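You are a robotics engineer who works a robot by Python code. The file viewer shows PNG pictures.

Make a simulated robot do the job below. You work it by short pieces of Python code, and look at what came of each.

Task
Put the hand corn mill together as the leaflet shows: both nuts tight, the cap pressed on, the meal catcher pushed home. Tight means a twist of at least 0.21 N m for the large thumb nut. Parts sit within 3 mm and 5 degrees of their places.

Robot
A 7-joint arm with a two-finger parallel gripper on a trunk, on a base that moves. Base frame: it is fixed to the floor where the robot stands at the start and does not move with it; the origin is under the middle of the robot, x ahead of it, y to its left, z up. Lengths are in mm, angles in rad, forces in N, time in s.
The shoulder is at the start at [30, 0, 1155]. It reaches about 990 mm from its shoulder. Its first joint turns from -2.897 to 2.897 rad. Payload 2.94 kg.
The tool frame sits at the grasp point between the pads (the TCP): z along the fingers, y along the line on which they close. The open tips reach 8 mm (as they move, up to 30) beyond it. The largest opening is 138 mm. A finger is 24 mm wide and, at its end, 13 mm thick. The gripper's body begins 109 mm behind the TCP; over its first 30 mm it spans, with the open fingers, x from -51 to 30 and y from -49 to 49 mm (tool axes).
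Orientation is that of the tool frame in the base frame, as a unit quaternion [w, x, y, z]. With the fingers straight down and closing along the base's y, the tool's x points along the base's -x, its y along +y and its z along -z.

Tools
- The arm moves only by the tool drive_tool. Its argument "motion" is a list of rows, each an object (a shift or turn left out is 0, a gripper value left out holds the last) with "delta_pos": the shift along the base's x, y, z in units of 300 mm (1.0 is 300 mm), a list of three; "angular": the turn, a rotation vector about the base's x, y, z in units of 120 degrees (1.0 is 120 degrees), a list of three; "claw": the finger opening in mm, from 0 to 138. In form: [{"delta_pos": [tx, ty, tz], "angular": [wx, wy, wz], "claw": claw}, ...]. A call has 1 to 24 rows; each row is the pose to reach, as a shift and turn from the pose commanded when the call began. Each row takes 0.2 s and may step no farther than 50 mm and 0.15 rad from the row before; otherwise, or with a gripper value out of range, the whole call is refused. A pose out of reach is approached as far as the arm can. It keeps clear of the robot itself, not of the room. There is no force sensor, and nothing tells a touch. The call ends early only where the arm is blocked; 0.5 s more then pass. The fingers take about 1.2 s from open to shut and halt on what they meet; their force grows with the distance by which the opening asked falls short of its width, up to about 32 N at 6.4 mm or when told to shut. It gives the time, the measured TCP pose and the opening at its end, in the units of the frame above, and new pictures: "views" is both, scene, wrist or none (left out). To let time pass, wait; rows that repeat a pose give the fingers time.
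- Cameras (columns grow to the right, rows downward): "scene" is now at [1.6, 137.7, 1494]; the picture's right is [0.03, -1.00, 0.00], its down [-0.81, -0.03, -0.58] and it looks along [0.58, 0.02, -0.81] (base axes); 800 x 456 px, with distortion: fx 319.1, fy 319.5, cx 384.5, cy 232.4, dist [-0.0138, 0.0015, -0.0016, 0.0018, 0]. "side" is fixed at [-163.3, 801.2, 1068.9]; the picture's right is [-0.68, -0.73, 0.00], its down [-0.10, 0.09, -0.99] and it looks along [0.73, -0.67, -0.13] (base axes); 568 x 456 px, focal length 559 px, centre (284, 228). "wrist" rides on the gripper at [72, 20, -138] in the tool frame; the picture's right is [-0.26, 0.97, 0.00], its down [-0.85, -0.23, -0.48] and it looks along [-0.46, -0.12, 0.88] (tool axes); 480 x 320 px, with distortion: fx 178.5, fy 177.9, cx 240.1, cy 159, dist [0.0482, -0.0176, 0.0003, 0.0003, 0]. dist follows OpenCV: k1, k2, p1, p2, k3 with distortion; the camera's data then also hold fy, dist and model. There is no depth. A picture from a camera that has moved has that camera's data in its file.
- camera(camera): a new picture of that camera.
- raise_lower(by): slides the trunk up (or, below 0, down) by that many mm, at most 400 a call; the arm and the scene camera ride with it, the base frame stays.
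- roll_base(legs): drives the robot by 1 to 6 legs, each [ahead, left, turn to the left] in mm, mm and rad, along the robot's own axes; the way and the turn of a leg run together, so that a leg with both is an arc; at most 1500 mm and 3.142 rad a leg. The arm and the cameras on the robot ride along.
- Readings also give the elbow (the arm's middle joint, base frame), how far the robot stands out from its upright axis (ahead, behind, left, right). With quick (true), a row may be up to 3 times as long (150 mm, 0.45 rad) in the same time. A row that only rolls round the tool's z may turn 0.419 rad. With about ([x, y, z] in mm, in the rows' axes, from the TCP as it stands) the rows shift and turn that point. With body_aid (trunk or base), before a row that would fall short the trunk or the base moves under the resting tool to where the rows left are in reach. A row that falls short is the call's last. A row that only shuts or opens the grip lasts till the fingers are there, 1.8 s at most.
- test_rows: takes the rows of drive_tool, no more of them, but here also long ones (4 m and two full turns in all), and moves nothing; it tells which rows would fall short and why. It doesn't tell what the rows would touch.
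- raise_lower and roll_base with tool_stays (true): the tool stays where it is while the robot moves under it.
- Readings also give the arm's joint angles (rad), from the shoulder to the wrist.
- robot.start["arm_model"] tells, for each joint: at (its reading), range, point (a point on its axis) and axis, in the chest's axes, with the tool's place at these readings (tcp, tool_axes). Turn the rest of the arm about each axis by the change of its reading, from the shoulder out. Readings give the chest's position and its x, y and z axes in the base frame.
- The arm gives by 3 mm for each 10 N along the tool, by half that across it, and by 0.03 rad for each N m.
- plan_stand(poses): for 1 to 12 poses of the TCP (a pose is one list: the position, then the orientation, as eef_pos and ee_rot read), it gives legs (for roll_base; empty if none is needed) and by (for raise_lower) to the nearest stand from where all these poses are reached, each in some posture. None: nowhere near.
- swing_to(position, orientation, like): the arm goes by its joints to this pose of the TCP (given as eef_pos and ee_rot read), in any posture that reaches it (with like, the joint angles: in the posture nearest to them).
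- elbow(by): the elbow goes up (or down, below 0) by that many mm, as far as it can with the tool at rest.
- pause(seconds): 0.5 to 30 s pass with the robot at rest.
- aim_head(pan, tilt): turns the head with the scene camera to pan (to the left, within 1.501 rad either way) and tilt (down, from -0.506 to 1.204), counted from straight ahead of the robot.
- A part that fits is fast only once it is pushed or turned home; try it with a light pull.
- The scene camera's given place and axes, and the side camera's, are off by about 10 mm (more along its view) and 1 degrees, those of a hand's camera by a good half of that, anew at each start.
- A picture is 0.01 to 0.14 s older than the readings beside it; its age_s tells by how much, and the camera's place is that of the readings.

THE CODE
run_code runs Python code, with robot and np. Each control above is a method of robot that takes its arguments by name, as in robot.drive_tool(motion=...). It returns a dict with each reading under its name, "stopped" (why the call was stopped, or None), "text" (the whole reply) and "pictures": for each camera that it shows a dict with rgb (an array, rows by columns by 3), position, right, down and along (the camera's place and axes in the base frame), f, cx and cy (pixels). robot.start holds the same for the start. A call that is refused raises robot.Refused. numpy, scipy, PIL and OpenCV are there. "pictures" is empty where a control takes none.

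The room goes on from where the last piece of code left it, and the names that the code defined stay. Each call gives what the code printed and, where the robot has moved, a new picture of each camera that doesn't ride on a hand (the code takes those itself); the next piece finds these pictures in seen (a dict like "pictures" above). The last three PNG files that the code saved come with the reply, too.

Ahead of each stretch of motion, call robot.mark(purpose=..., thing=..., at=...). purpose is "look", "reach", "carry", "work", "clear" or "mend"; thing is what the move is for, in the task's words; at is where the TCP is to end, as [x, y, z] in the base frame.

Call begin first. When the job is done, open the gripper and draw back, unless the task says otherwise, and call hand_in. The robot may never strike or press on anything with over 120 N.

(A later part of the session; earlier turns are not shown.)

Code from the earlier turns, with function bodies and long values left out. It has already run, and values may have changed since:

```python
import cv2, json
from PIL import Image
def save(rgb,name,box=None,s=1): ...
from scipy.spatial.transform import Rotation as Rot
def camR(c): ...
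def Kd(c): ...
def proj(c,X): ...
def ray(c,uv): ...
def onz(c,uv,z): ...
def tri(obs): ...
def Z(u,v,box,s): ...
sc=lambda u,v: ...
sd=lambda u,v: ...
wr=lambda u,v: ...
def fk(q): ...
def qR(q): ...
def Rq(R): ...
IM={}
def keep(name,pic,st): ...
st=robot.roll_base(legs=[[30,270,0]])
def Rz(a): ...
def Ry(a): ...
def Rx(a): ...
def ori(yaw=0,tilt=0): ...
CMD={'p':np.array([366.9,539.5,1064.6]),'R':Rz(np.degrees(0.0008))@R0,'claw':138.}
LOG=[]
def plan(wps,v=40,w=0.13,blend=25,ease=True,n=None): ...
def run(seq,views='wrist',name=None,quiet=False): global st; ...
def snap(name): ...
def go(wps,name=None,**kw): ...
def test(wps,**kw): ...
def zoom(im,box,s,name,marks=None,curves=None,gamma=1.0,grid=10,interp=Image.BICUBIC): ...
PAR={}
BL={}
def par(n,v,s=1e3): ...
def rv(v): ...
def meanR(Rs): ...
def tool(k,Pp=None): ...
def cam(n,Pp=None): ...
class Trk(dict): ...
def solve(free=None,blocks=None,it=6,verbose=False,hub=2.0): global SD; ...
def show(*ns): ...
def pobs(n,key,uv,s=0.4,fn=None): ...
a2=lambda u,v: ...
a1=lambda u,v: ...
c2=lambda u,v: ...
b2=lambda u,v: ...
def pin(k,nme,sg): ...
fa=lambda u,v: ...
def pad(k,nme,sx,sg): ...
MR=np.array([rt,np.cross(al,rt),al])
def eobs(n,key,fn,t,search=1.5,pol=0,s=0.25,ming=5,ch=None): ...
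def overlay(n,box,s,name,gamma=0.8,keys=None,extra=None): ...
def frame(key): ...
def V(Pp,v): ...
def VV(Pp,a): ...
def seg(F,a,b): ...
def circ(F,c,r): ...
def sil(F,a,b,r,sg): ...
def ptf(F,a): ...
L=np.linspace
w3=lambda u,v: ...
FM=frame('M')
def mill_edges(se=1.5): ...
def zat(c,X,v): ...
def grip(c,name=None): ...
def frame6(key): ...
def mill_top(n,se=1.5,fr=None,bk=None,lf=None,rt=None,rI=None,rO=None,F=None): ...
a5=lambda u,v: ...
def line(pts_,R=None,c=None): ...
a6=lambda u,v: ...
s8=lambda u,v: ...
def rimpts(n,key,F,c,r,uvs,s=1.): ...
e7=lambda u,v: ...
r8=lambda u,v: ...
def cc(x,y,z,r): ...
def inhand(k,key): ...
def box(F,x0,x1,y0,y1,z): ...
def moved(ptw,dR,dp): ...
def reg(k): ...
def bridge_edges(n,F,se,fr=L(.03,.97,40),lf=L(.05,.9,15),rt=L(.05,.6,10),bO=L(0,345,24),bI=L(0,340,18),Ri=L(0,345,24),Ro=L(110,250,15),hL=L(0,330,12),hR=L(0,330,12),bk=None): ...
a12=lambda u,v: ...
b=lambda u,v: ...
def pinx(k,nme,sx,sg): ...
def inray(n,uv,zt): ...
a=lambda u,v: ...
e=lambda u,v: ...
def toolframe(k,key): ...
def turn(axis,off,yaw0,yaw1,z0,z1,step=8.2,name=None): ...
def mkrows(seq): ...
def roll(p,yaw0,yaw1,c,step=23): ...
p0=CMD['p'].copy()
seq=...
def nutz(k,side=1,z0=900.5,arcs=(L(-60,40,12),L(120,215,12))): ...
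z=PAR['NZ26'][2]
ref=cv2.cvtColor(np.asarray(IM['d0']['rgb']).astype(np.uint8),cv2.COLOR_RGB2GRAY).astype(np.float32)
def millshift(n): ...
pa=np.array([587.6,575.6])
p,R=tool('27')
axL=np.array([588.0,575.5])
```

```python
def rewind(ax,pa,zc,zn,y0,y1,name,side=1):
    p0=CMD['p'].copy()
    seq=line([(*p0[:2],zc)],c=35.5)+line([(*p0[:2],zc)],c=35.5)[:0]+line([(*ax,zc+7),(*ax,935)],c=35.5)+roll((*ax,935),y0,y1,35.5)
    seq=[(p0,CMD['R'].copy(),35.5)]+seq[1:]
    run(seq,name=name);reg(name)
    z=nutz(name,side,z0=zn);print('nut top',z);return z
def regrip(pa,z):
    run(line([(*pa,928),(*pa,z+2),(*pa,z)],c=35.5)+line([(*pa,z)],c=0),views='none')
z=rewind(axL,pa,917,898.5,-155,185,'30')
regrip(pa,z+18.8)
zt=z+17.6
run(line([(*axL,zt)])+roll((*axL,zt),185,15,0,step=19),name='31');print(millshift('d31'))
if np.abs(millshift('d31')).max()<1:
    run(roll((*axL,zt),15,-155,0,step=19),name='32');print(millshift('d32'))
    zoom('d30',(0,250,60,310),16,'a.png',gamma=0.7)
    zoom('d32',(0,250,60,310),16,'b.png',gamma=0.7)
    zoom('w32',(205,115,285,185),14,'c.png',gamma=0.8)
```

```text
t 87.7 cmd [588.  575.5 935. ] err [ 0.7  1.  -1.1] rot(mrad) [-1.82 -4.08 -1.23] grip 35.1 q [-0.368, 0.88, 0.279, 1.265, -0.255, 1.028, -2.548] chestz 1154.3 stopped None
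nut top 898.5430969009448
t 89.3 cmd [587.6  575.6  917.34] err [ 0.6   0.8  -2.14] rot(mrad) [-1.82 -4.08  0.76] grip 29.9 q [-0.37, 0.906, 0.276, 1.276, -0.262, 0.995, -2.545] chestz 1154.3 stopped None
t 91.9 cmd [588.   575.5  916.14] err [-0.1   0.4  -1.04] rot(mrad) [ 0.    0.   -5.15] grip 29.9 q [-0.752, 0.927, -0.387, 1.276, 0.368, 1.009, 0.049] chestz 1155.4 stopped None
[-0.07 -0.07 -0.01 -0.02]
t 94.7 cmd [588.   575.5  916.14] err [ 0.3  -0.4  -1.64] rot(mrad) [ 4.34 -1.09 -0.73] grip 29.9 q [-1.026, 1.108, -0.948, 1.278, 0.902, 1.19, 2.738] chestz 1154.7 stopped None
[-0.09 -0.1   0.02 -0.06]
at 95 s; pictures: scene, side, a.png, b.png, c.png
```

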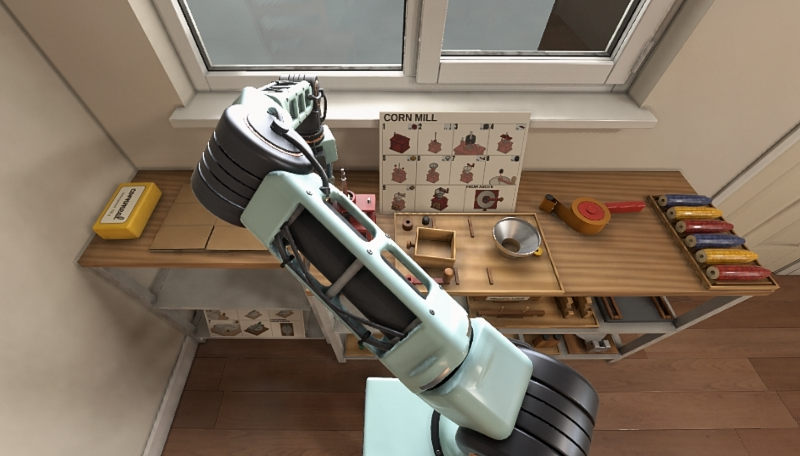

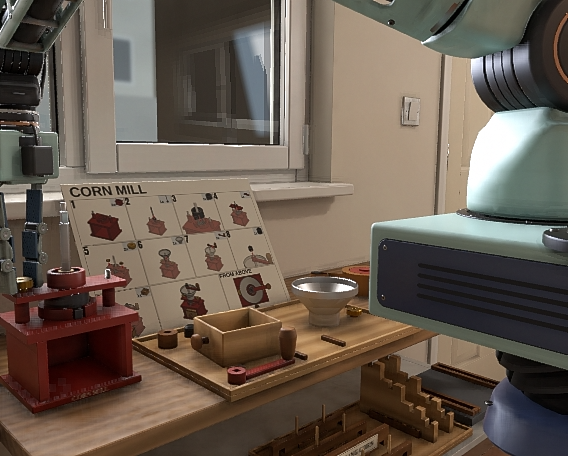

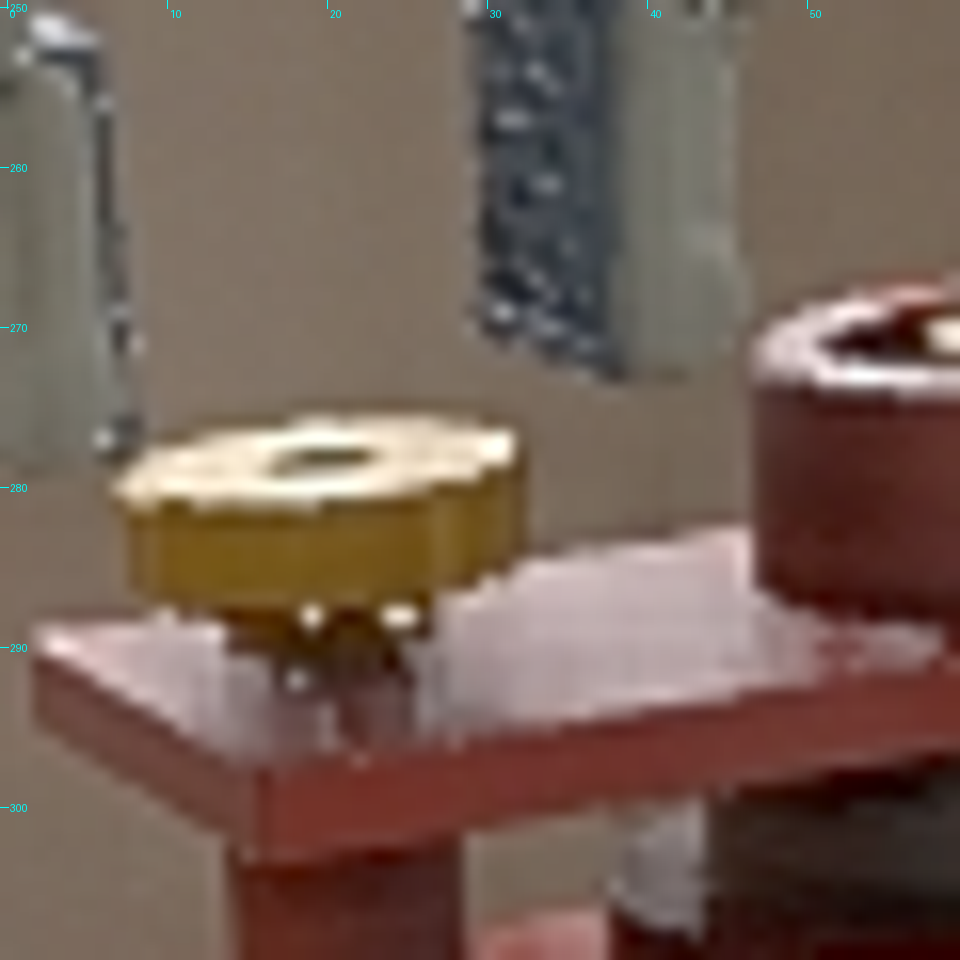

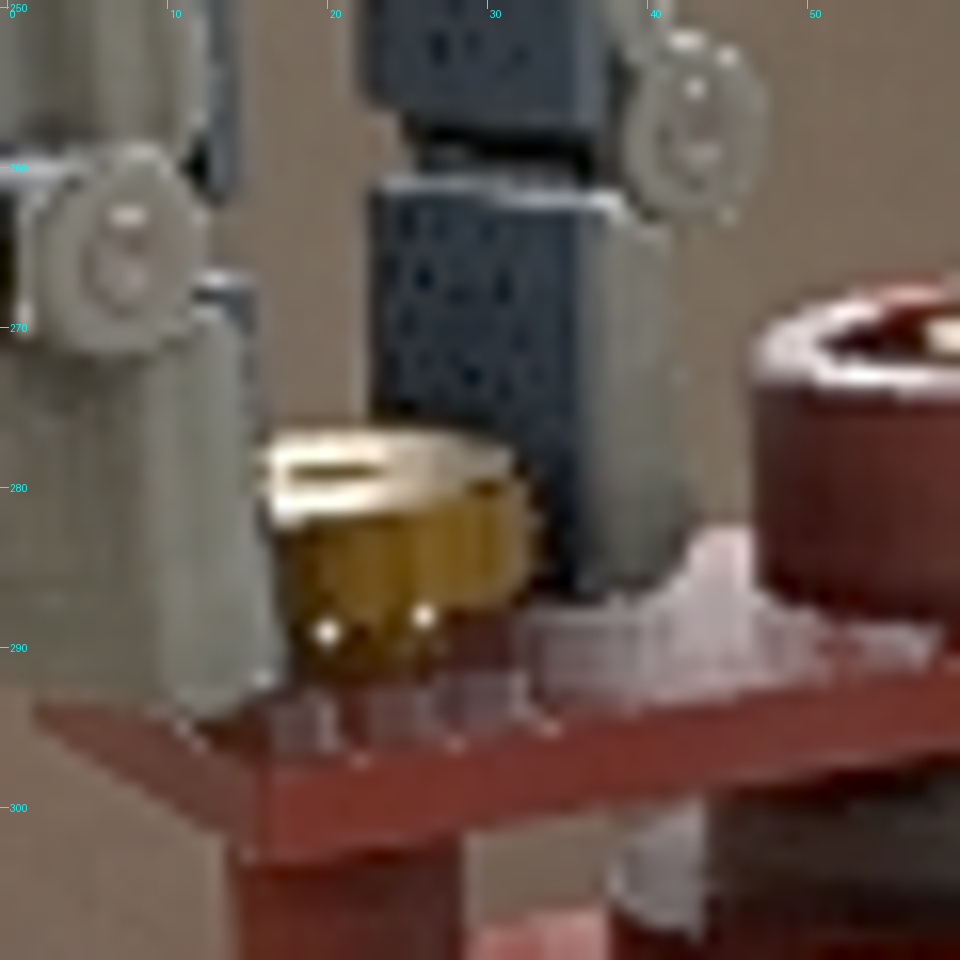

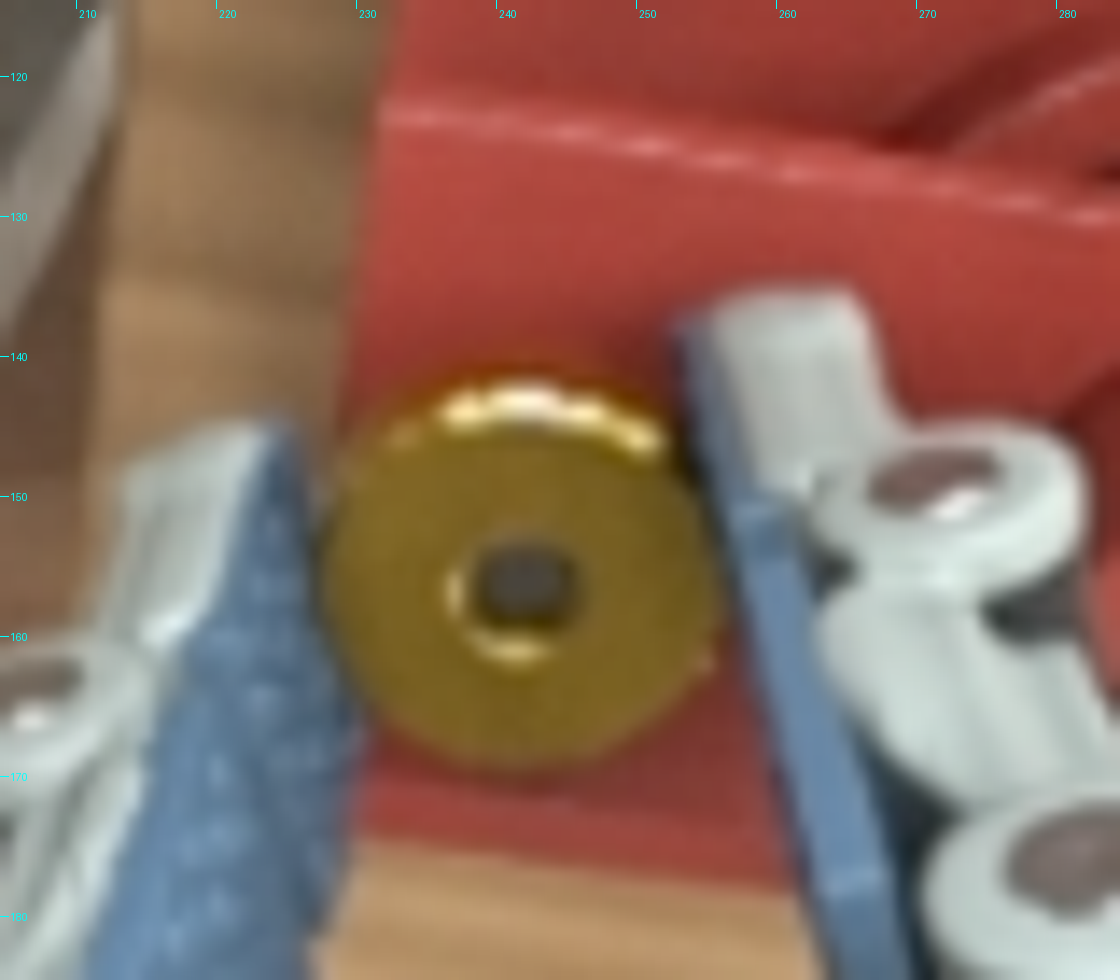

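```python
def lag():
    w=IM[lastw];r1=Rot.from_matrix(w['R']@w['cR'].T).as_rotvec()[2];r2=Rot.from_matrix((camR(w).T@MR)@w['cR'].T).as_rotvec()[2]
    return 1000*(r1+r2)/2
def screw(ax,zt,yaws,tag,lim=10,step=17):
    global lastw
    pre=line([(*ax,zt)])
    for i in range(len(yaws)-1):
        nm_='%s_%d'%(tag,i)
        run(pre+roll((*ax,zt),yaws[i],yaws[i+1],0,step=step),name=nm_,quiet=True);pre=[];lastw='w'+nm_
        ms=millshift('d'+nm_);l=lag()
        print(nm_,'yaw',yaws[i+1],'lag %.1f'%l,'z',st['eef_pos'][2],'grip',st['gripper_width'],'q7',st['joint angles'][6],'mill',ms,st['stopped'])
        if l>lim or np.abs(ms).max()>.6 or st['stopped']: return nm_,True
    return nm_,False
z=rewind(axL,pa,916,897.4,-155,185,'33')
regrip(pa,z+19.2)
nm_,tight=screw(axL,z+18.2,[185,100,15,-70,-155],'34')
zoom('d33',(0,250,60,310),16,'a.png',gamma=0.7)
zoom('d'+nm_,(0,250,60,310),16,'b.png',gamma=0.7)
zoom('w'+nm_,(205,115,285,185),14,'c.png',gamma=0.8)
```

```text
t 99.2 cmd [588.  575.5 935. ] err [0.9 0.9 1.1] rot(mrad) [-1.91 -2.09 -3.23] grip 35.2 q [-0.382, 0.873, 0.253, 1.269, -0.227, 1.026, -2.562] chestz 1155.0 stopped None
nut top 897.3894164267857
t 101.1 cmd [587.6  575.6  916.59] err [ 0.4  -0.7   0.11] rot(mrad) [-2.   -0.09 -3.23] grip 30.0 q [-0.386, 0.902, 0.25, 1.274, -0.236, 0.995, -2.555] chestz 1153.6 stopped None
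34_0 yaw 100 lag -1.5 z 917.1 grip 30.0 q7 -1.276 mill [-0.12 -0.12 -0.03 -0.02] None
34_1 yaw 15 lag -5.8 z 916.0 grip 30.0 q7 0.03 mill [-0.08 -0.08 -0.02 -0.  ] None
34_2 yaw -70 lag -5.8 z 916.0 grip 30.0 q7 1.367 mill [-0.24 -0.11 -0.02 -0.04] None
34_3 yaw -155 lag -8.3 z 915.9 grip 29.7 q7 2.747 mill [-0.07 -0.09 -0.02 -0.04] None
at 107 s; pictures: scene, side, a.png, b.png, c.png
```

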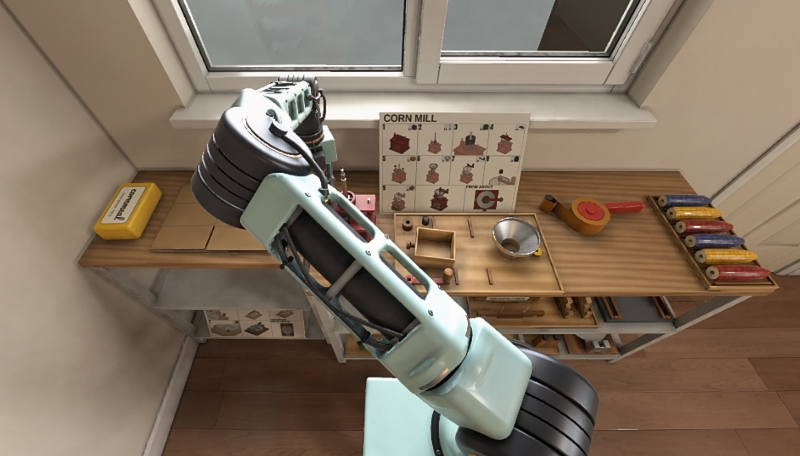

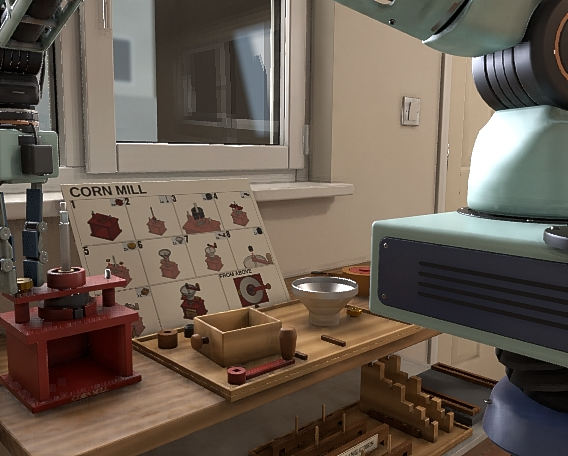

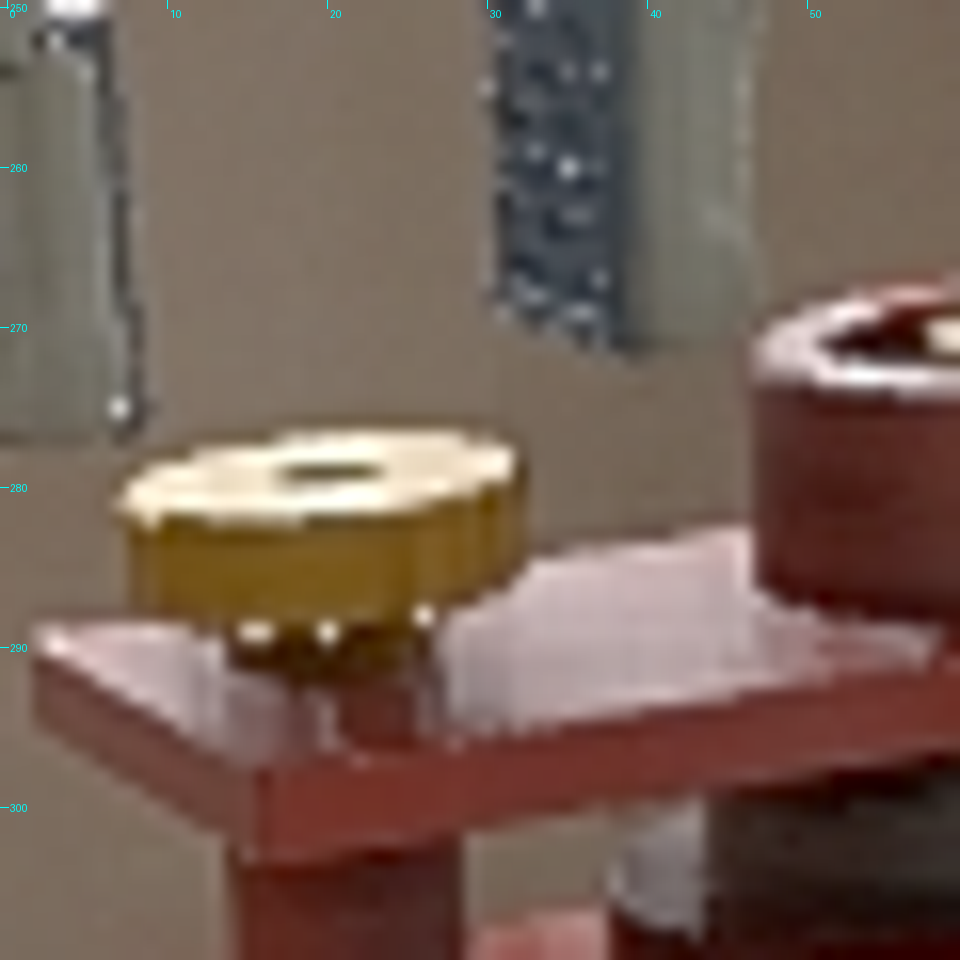

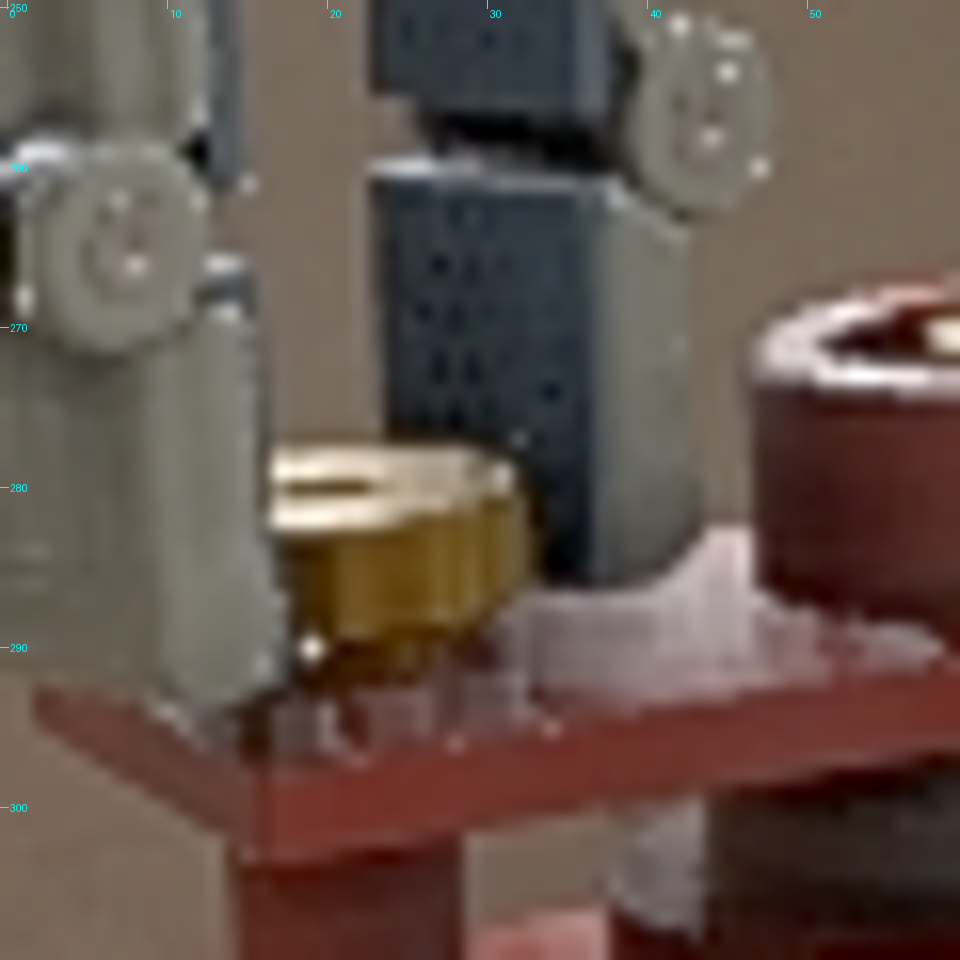

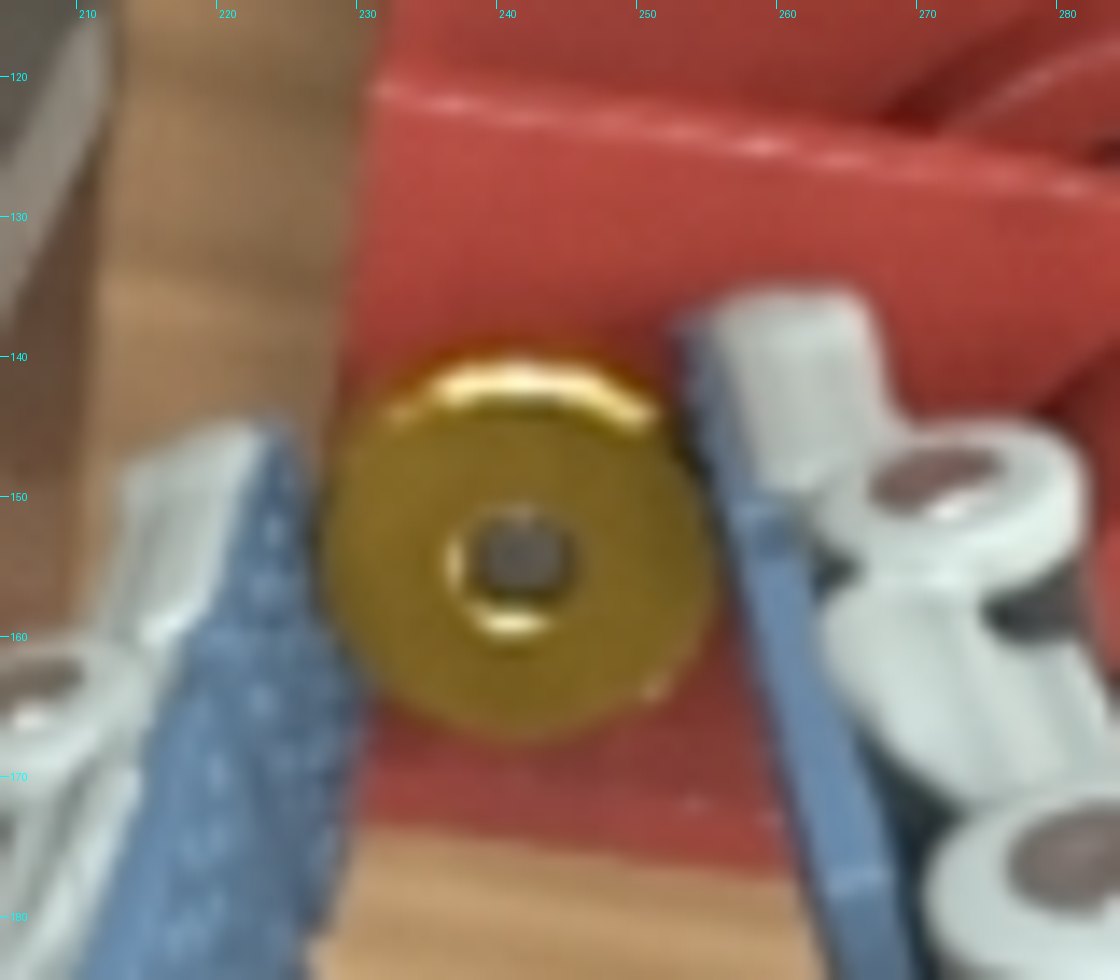

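```python
z=rewind(axL,pa,916,896.3,-155,185,'35')
regrip(pa,z+18.6)
nm_,tight=screw(axL,z+18.0,[185,125,65,10,-45,-100,-155],'36',lim=6,step=15)
zoom('d35',(0,250,60,310),16,'a.png',gamma=0.7)
zoom('d'+nm_,(0,250,60,310),16,'b.png',gamma=0.7)
zoom('w'+nm_,(205,115,285,185),14,'c.png',gamma=0.8)
```

```text
t 111.4 cmd [588.  575.5 935. ] err [ 1.1  0.1 -1.2] rot(mrad) [0.   0.   2.76] grip 35.6 q [-0.407, 0.876, 0.209, 1.264, -0.19, 1.023, -2.59] chestz 1156.1 stopped None
nut top 896.1563623898038
t 112.9 cmd [587.6  575.6  914.76] err [-0.3  -1.1   0.74] rot(mrad) [-2.09  1.91 -1.23] grip 29.2 q [-0.408, 0.902, 0.206, 1.274, -0.195, 0.988, -2.581] chestz 1156.1 stopped None
36_0 yaw 125 lag -4.3 z 915.3 grip 29.2 q7 -1.667 mill [-0.09 -0.12  0.01 -0.06] None
36_1 yaw 65 lag 5.0 z 915.2 grip 29.2 q7 -0.744 mill [-0.05 -0.1   0.01 -0.01] None
36_2 yaw 10 lag 8.9 z 915.0 grip 29.2 q7 0.091 mill [-0.04 -0.07 -0.01 -0.04] None
at 117 s; pictures: scene, side, a.png, b.png, c.png
```

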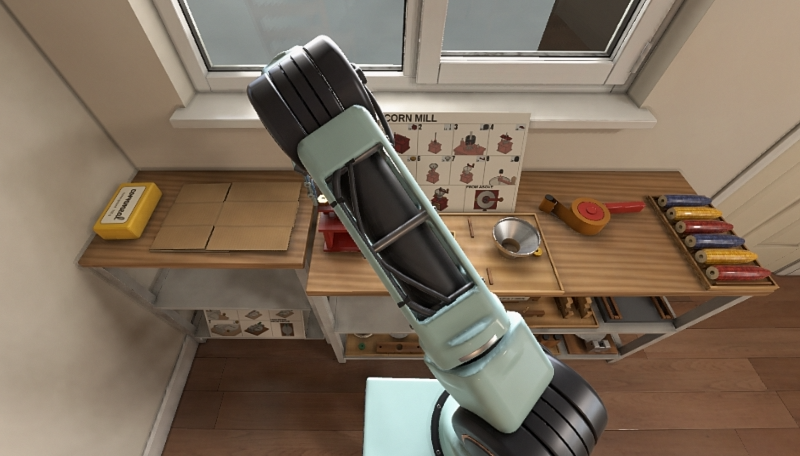

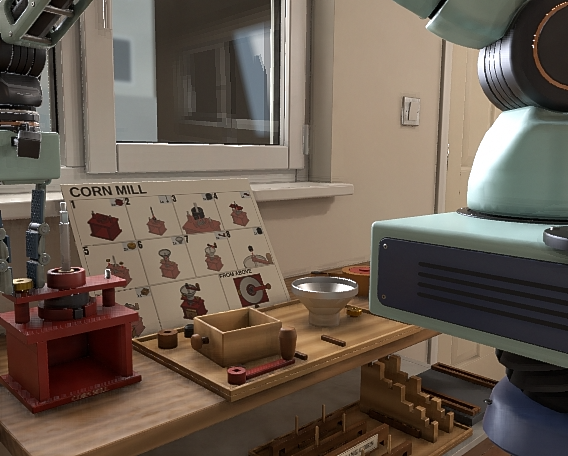

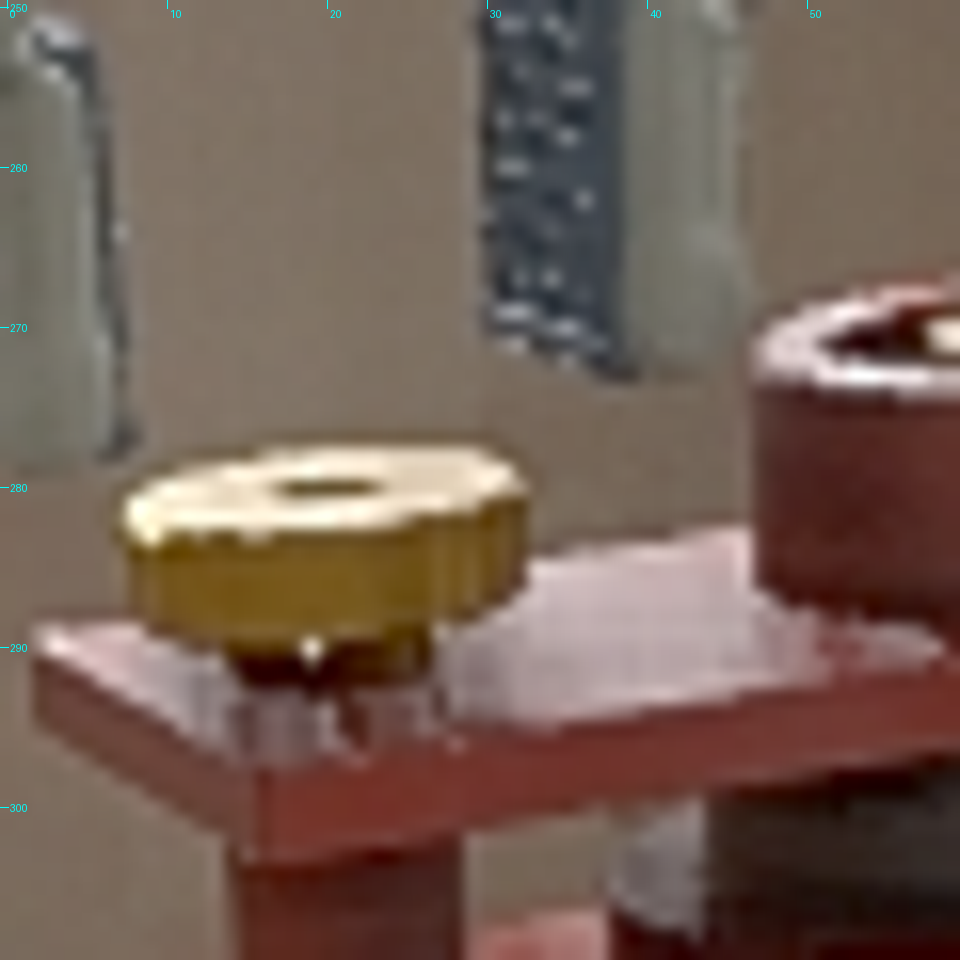

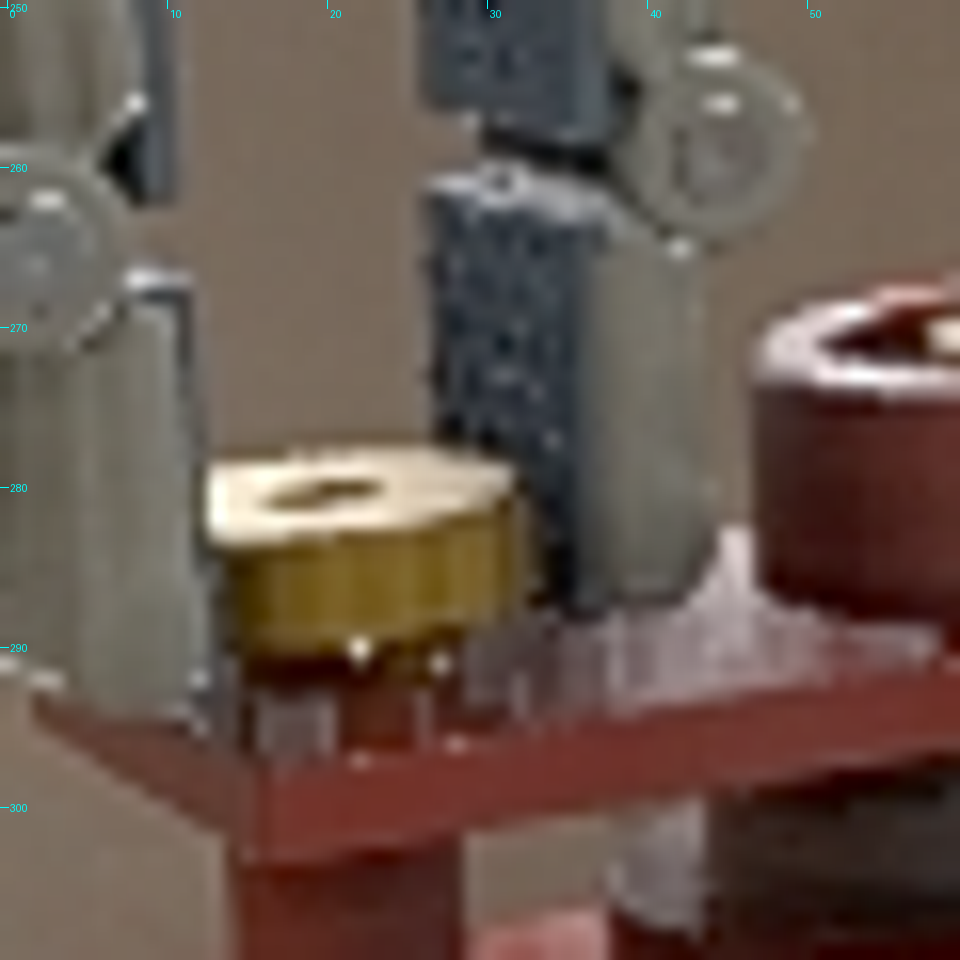

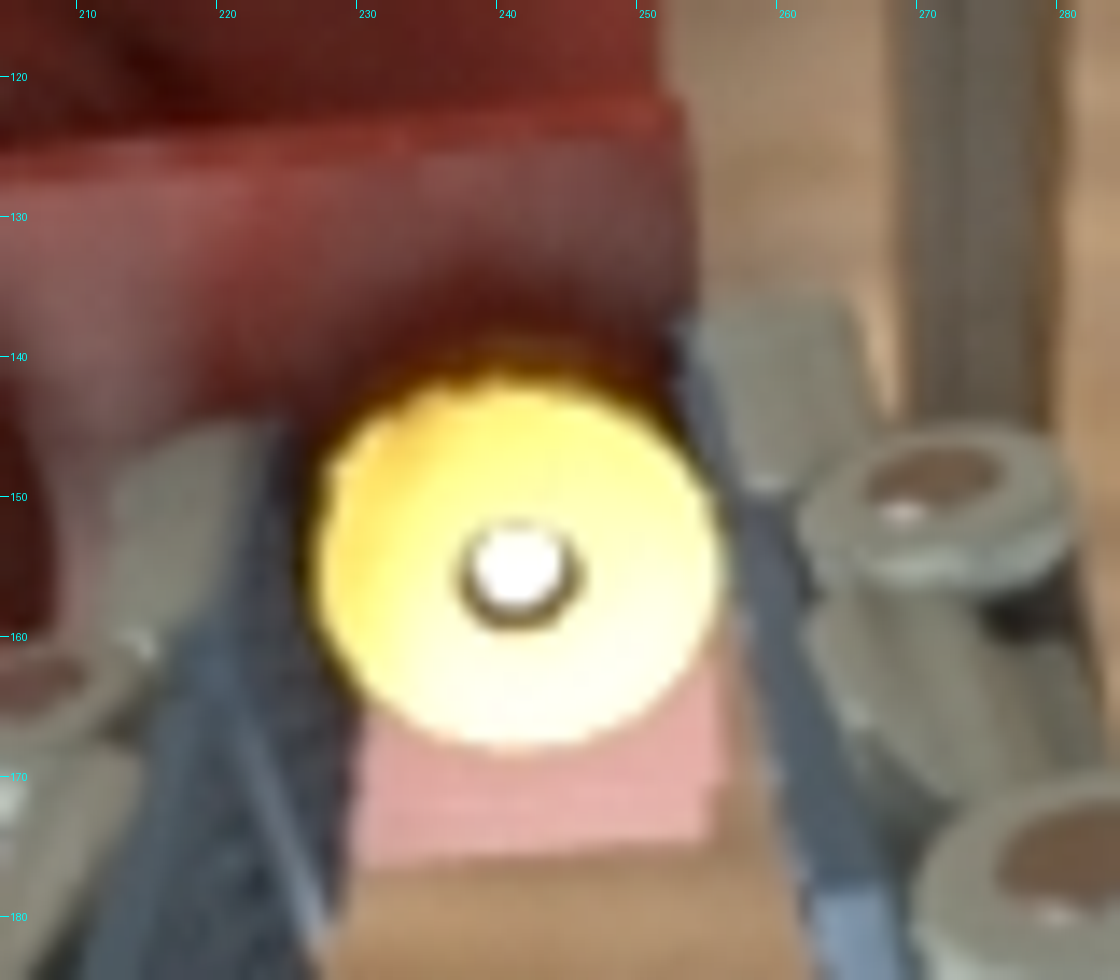

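```python
def screw1(ax,zt,y0,y1,nm_,step=7):
    global lastw
    run(roll((*ax,zt),y0,y1,0,step=step),name=nm_,quiet=True);lastw='w'+nm_
    print(nm_,'yaw',y1,'lag %.1f'%lag(),'z',st['eef_pos'][2],'grip',st['gripper_width'],'q7',st['joint angles'][6],'mill',millshift('d'+nm_),st['stopped'])
zt=CMD['p'][2]
screw1(axL,zt,10,-10,'37')
def strip(names,box,s,fn,gamma=.7):
    Is=[zoom(n,box,s,None,gamma=gamma,grid=0) for n in names]
    W=sum(i.width for i in Is);o=Image.new('RGB',(W,Is[0].height));x=0
    for i in Is: o.paste(i,(x,0));x+=i.width
    o.save(fn)
strip(['d36_2','d37'],(2,270,40,300),20,'a.png')
strip(['w36_2','w37'],(220,135,262,175),18,'b.png',1.3)
```

```text
37 yaw -10 lag 9.7 z 914.8 grip 29.2 q7 0.389 mill [-0.04 -0.05  0.   -0.07] None
at 117 s; pictures: scene, side, a.png, b.png
```

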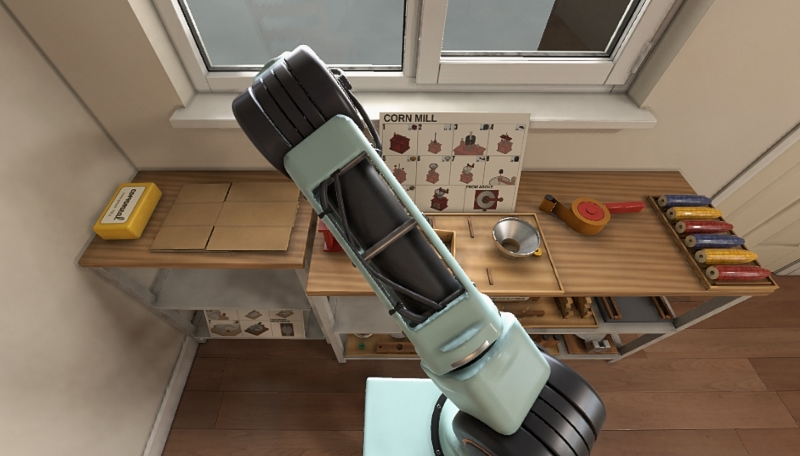

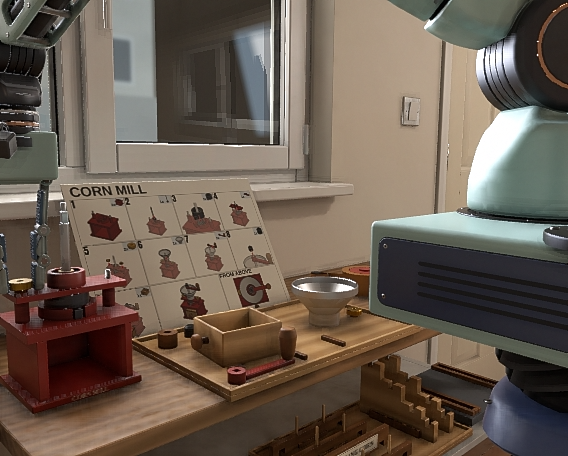

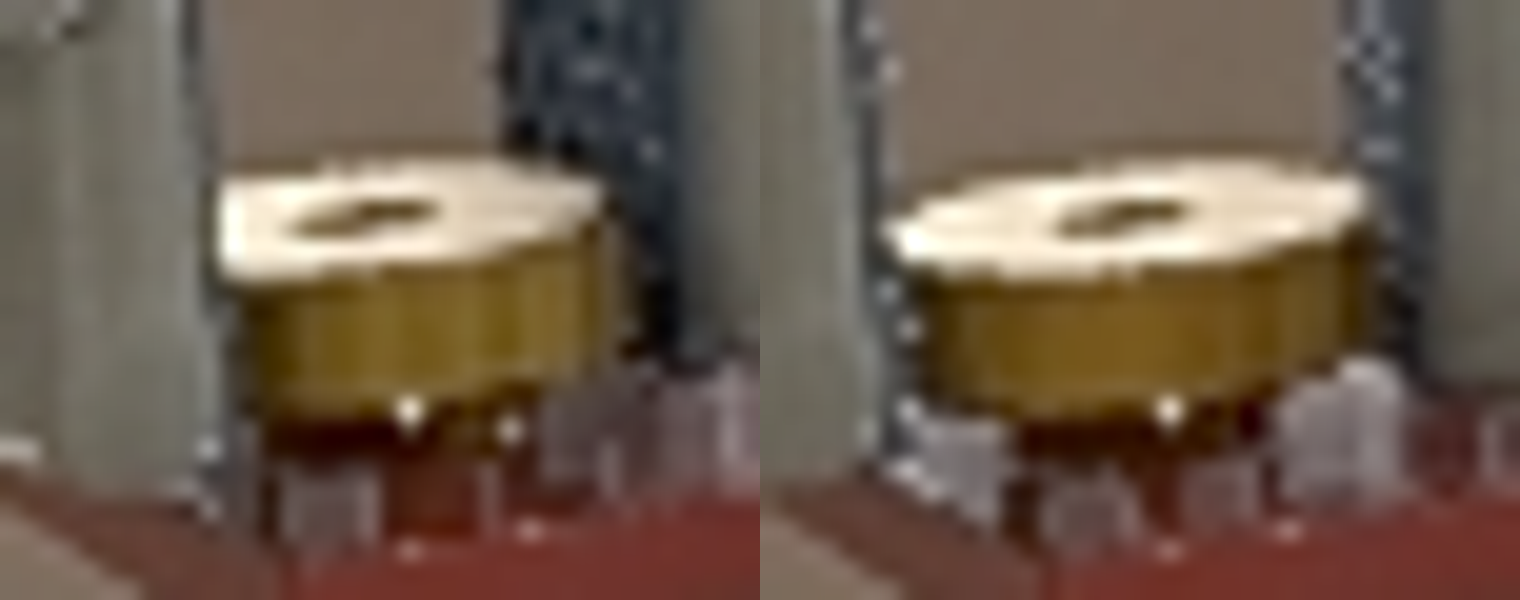

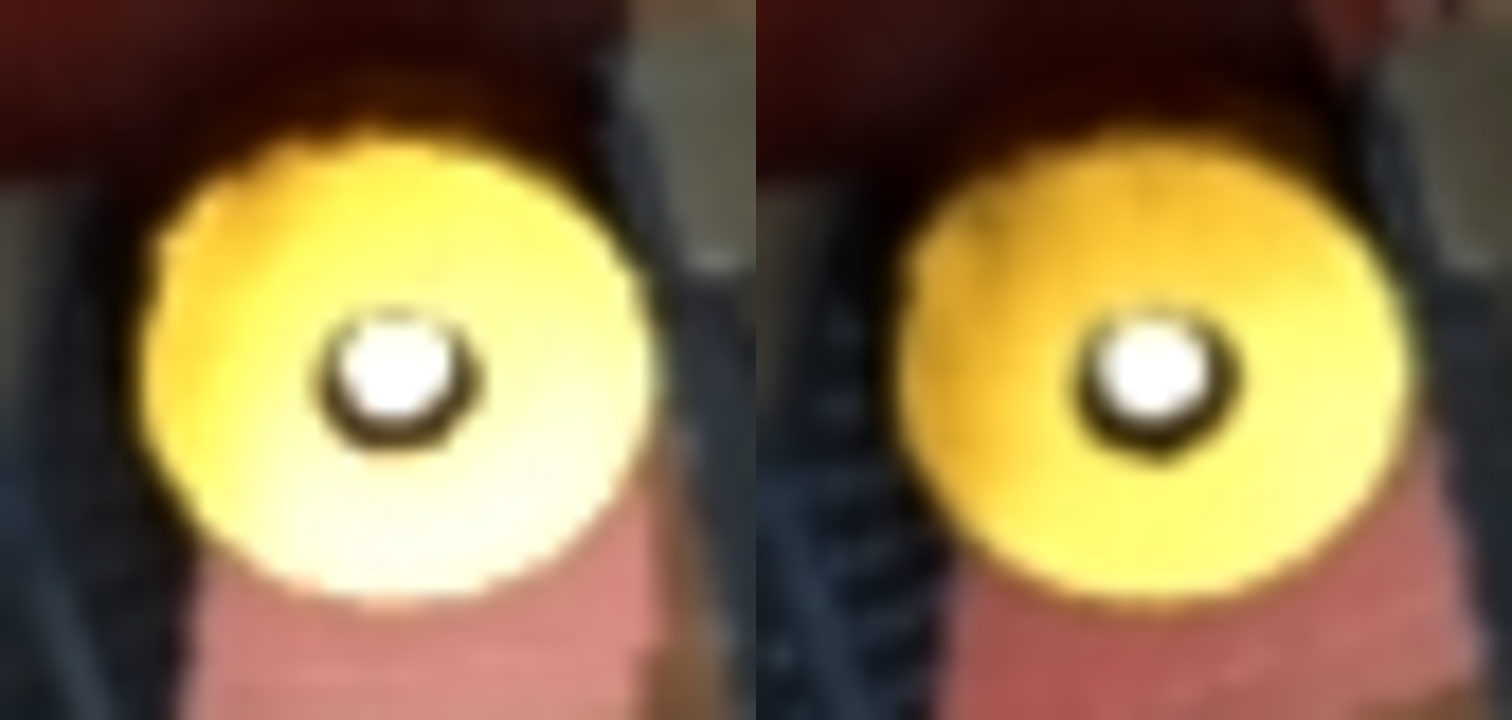

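```python
for k in('35','36_2','37'): print(k,nutz(k,1,896,arcs=(L(-45,10,10),L(135,195,10))))
for k in('36_2','37'):
    print(k);print(np.asarray(IM['d'+k]['rgb'])[277:292,15:29,0].astype(int))
strip(['d36_0','d36_1','d36_2','d37'],(2,270,40,300),10,'a.png')
for (p,R,s_) in LOG[-22:]:
    print(round(np.degrees(np.arctan2(-R[1,0],-R[0,0]))),(Rot.from_matrix(qR(s_['ee_rot'])@R.T).as_rotvec()*1000).round(1),s_['gripper_width'],s_['joint angles'][6])
```

```text
35 896.1739571707069
36_2 895.7792661618905
37 895.7569616841294
36_2
[[ 85  82  81  82  79  81  77  80  78  78  78  75  31  18]
 [ 82  83  87 143 125 161 157 187 181 178 173 174 134  91]
 [246 255 255 255 236 243 247 239 226 220 207 201 195 188]
 [247 255 202 162 118  63  65  66 118 210 204 194 190 178]
 [242 180 107  94  94 126 175 185 217 221 213 209 207 199]
 [255 255 255 255 251 247 255 254 247 217 184 147 100  72]
 [186 179 173 122 116 124  83  84  87  86  88  71  71  82]
 [ 53  53  60  58  66  83  85  79  84  87  90  81  78  91]
 [ 29  49  69  71  77  89  91  84  87  89  94  82  79  92]
 [ 35  51  72  73  78  88  91  82  83  90  94  82  76  90]
 [ 36  50  73  73  77  88  90  83  82  87  92  79  75  89]
 [ 36  47  69  73  77  88  89  82  82  87  97  87  84  92]
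 [ 37  56  72  77  81  91  93  99  89  86  80  60  40  37]
 [ 33  38  52  56  57  47  70 213  61  30  42  32  50  36]
 [ 24  21  22  20  20  17  18  60  22  38  49  44 124  50]]
37
[[ 83  83  83  83  79  81  78  78  80  78  78  78  79  77]
 [ 83  84  85 126 127 164 170 174 202 196 196 193 163 123]
 [238 255 255 254 247 253 255 255 247 240 226 225 228 230]
 [245 254 186 154  99  63  68  74 163 219 219 219 221 221]
 [243 199 106 105  96 135 181 197 233 240 231 235 241 248]
 [255 255 254 255 255 255 255 255 255 234 206 166 118  73]
 [183 180 175 178 126 143  84  83  85  79  78  58  54  59]
 [ 63  66  73  76  72  84  77  74  73  71  69  64  63  70]
 [ 70  80  83  81  86  88  86  83  80  77  77  69  66  72]
 [ 73  80  84  85  86  88  87  84  77  77  78  69  63  73]
 [ 74  81  83  85  86  88  87  84  76  73  77  66  61  70]
 [ 73  81  84  85  86  88  86  81  76  74  77  69  63  67]
 [ 76  84  87  90  91  91  88  96  77  80  65  49  36  71]
 [ 66  74  62  62  50  45  69 207  59  27  36  21  51 110]
 [ 25  26  24  25  24  24  23  58  28  31  36  17  42  93]]
20 [3.9 0.7 2.6] 29.9 0.002
-155 [ 6.3 -0.7  5.1] 29.7 2.744
-175 [ 0.1 -2.   4.8] 35.7 -2.553
-175 [-0.1  2.  -1.2] 28.8 -2.543
15 [ 6.2 -1.2 -5.2] 28.8 0.058
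-155 [ 0.9 -3.9 -5.1] 28.8 2.752
-175 [-1.8 -4.1 -1.2] 35.1 -2.548
-175 [-1.8 -4.1  0.8] 29.9 -2.545
15 [ 0.   0.  -5.2] 29.9 0.049
-155 [ 4.3 -1.1 -0.7] 29.9 2.738
-175 [-1.9 -2.1 -3.2] 35.2 -2.562
-175 [-2.  -0.1 -3.2] 30.0 -2.555
100 [ 1.3  1.5 -0.4] 30.0 -1.276
15 [ 1.7  2.2 -5.2] 30.0 0.03
-70 [-0.7 -4.4 -6.4] 30.0 1.367
-155 [-2.4  1.5 -7. ] 29.7 2.747
-175 [0.  0.  2.8] 35.6 -2.59
-175 [-2.1  1.9 -1.2] 29.2 -2.581
125 [ 0.9  1.8 -3.2] 29.2 -1.667
65 [-1.1  1.7  4.4] 29.2 -0.744
10 [4.  0.3 9.7] 29.2 0.091
-10 [ 2.  -0.2 10.4] 29.2 0.389
at 117 s; pictures: a.png
```

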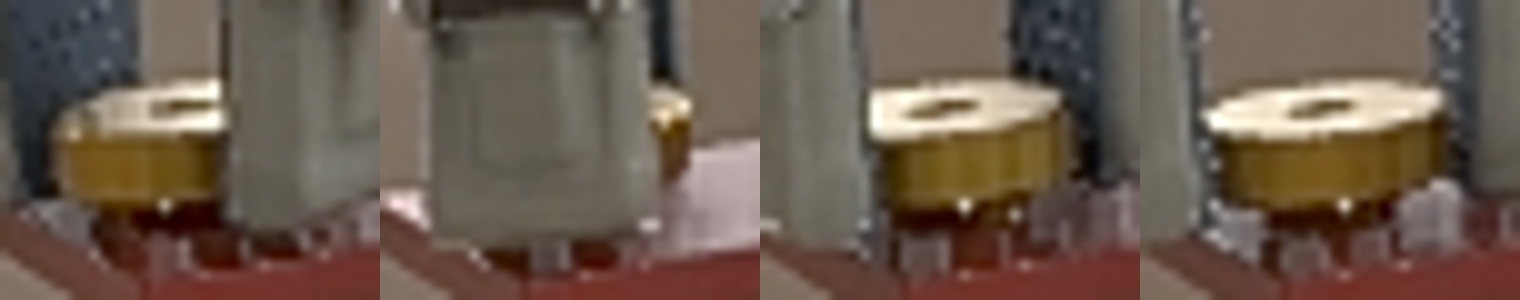

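```python
screw1(axL,zt,-10,-47,'38',step=7.5)
for k in('37','38'): print(k,nutz(k,1,895.8,arcs=(L(-15,30,10),L(120,170,10))))
print(np.asarray(IM['d38']['rgb'])[277:292,15:29,0].astype(int))
strip(['d37','d38'],(2,270,40,300),20,'a.png')
```

```text
38 yaw -47 lag 3.5 z 913.0 grip 29.6 q7 0.988 mill [-0.1  -0.08 -0.01 -0.03] None
37 895.7845369613711
38 895.7668642032081
[[ 83  81  79  80  75  78  75  73  76  77  78  77  29  73]
 [ 77  79  82 128 121 164 165 167 190 188 194 182  45  71]
 [205 241 248 243 239 254 255 255 237 231 232 236  56  72]
 [208 236 190 160  92  64  67  71 113 224 224 255  59  70]
 [208 167  91  93  97 134 179 190 228 229 233 255  60  70]
 [233 233 253 250 253 255 255 255 255 231 200 177  42  70]
 [167 164 166 171 125 125  76  74  73  62  50  39  29  76]
 [ 81  78  75  83  72  66  60  62  55  32  25  21  35  76]
 [ 88  84  83  89  86  73  69  70  62  43  34  27  34  73]
 [ 89  85  85  90  87  75  68  68  60  42  34  27  34  67]
 [ 90  88  85  90  89  75  70  68  59  39  33  28  47  64]
 [ 90  85  83  89  89  76  69  68  58  39  37  27  43  63]
 [ 92  88  85  93  94  79  74  75  65  52  32  18  44  64]
 [ 80  78  60  67  66  42  49 131  39  22  20  19  31  60]
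 [ 27  21  20  22  21  20  18  39  21  26  24  32  33  70]]
at 119 s; pictures: scene, side, a.png
```

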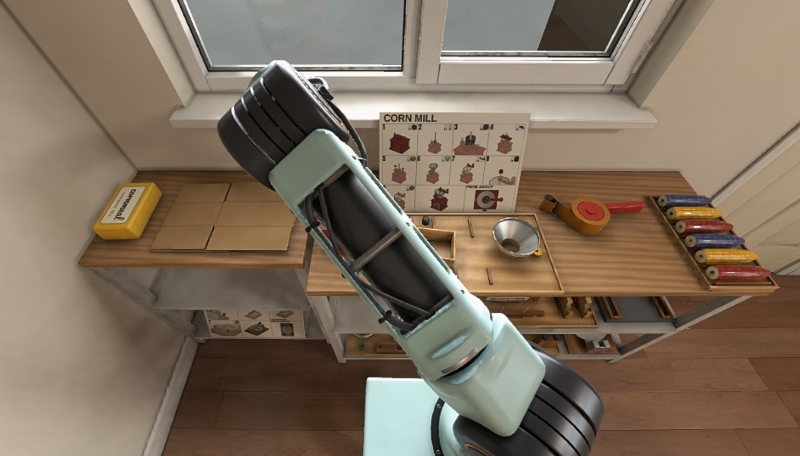

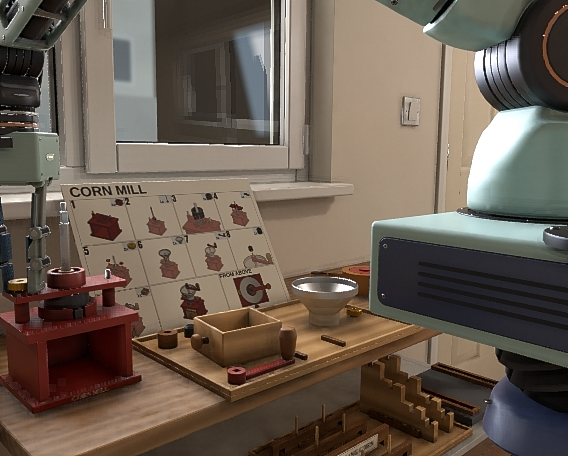

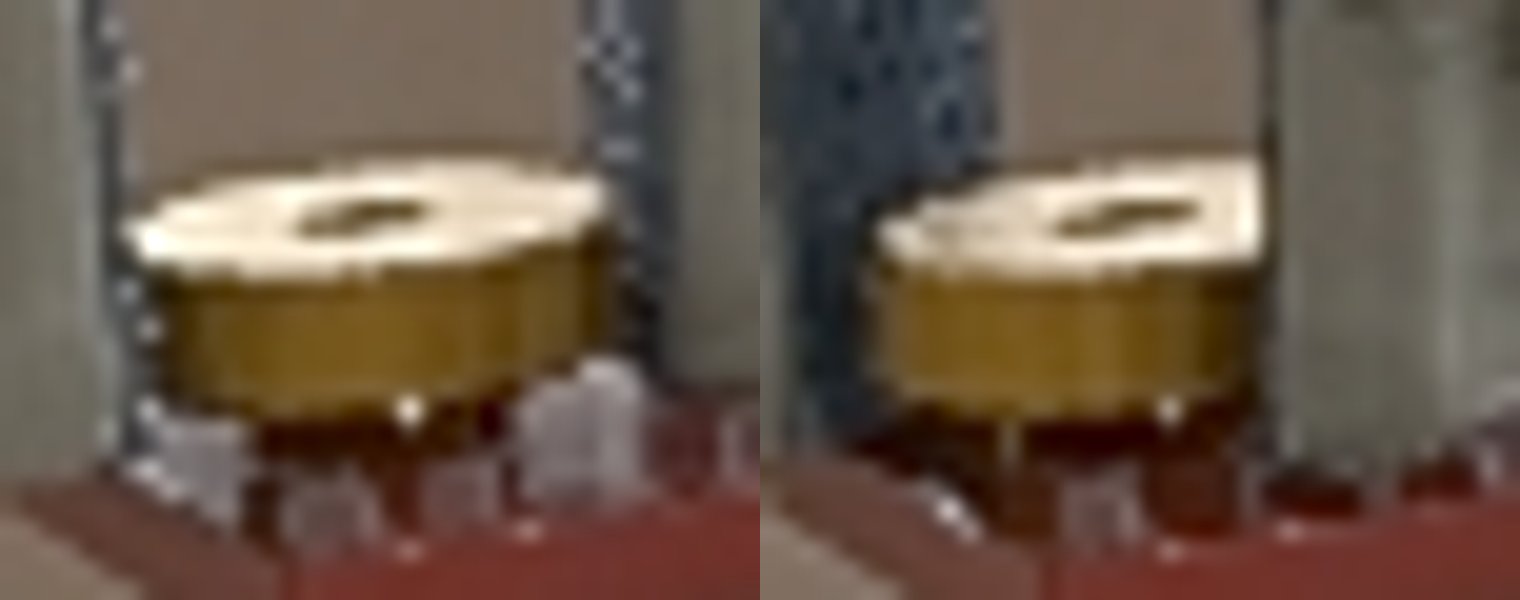

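```python
print(CMD['p'],CMD['claw'],st['time'])
robot.mark(purpose='clear',thing='first thumb nut',at=[588,575.5,940])
p0=CMD['p'].copy()
run(line([p0],c=36)+line([p0+[0,0,8],p0+[0,0,24]],c=36))
robot.mark(purpose='reach',thing='second thumb nut',at=[525.9,-15.7,781.5])
wp=[([575,578,965],None,38),([480,560,970],ori(-30),38),([505,60,925],ori(82),38),([525.3,-20,895],None,38),([525.3,-20,808],None,38)]
test(wp)
go(wp,name='39',blend=22);reg('39');print(*IM['w39']['diag'])
print('left nut top',nutz('39',1,895.8))
zoom('w39',(150,90,340,260),7,'a.png',gamma=0.8)
zoom('d39',(280,230,380,340),10,'b.png',gamma=0.7)
zoom('d39',(0,250,140,320),9,'c.png',gamma=0.7)
```

```text
[588.   575.5  914.16] 0 119.0
t 120.3 cmd [588.   575.5  938.16] err [-1.7   0.8   0.14] rot(mrad) [-1.83  0.8   2.12] grip 35.7 q [-0.901, 0.958, -0.665, 1.267, 0.597, 1.114, 1.004] chestz 1155.9 stopped None
every row is in reach
t 125.6 cmd [525.3 -20.  808. ] err [ 1.6 -1.5 -0.1] rot(mrad) [ 0.    0.   -3.29] grip 37.0 q [0.426, 0.948, -0.188, 1.56, 0.253, 0.656, -2.168] chestz 1155.1 stopped None
[ 1.6 -1.5 -0.1] [-0.72 -2.23 -0.5 ] [ 0.    0.   -3.29] [ 1.05 -0.12 -3.74]
left nut top 895.6786427454009
at 126 s; pictures: scene, side, a.png, b.png, c.png
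```

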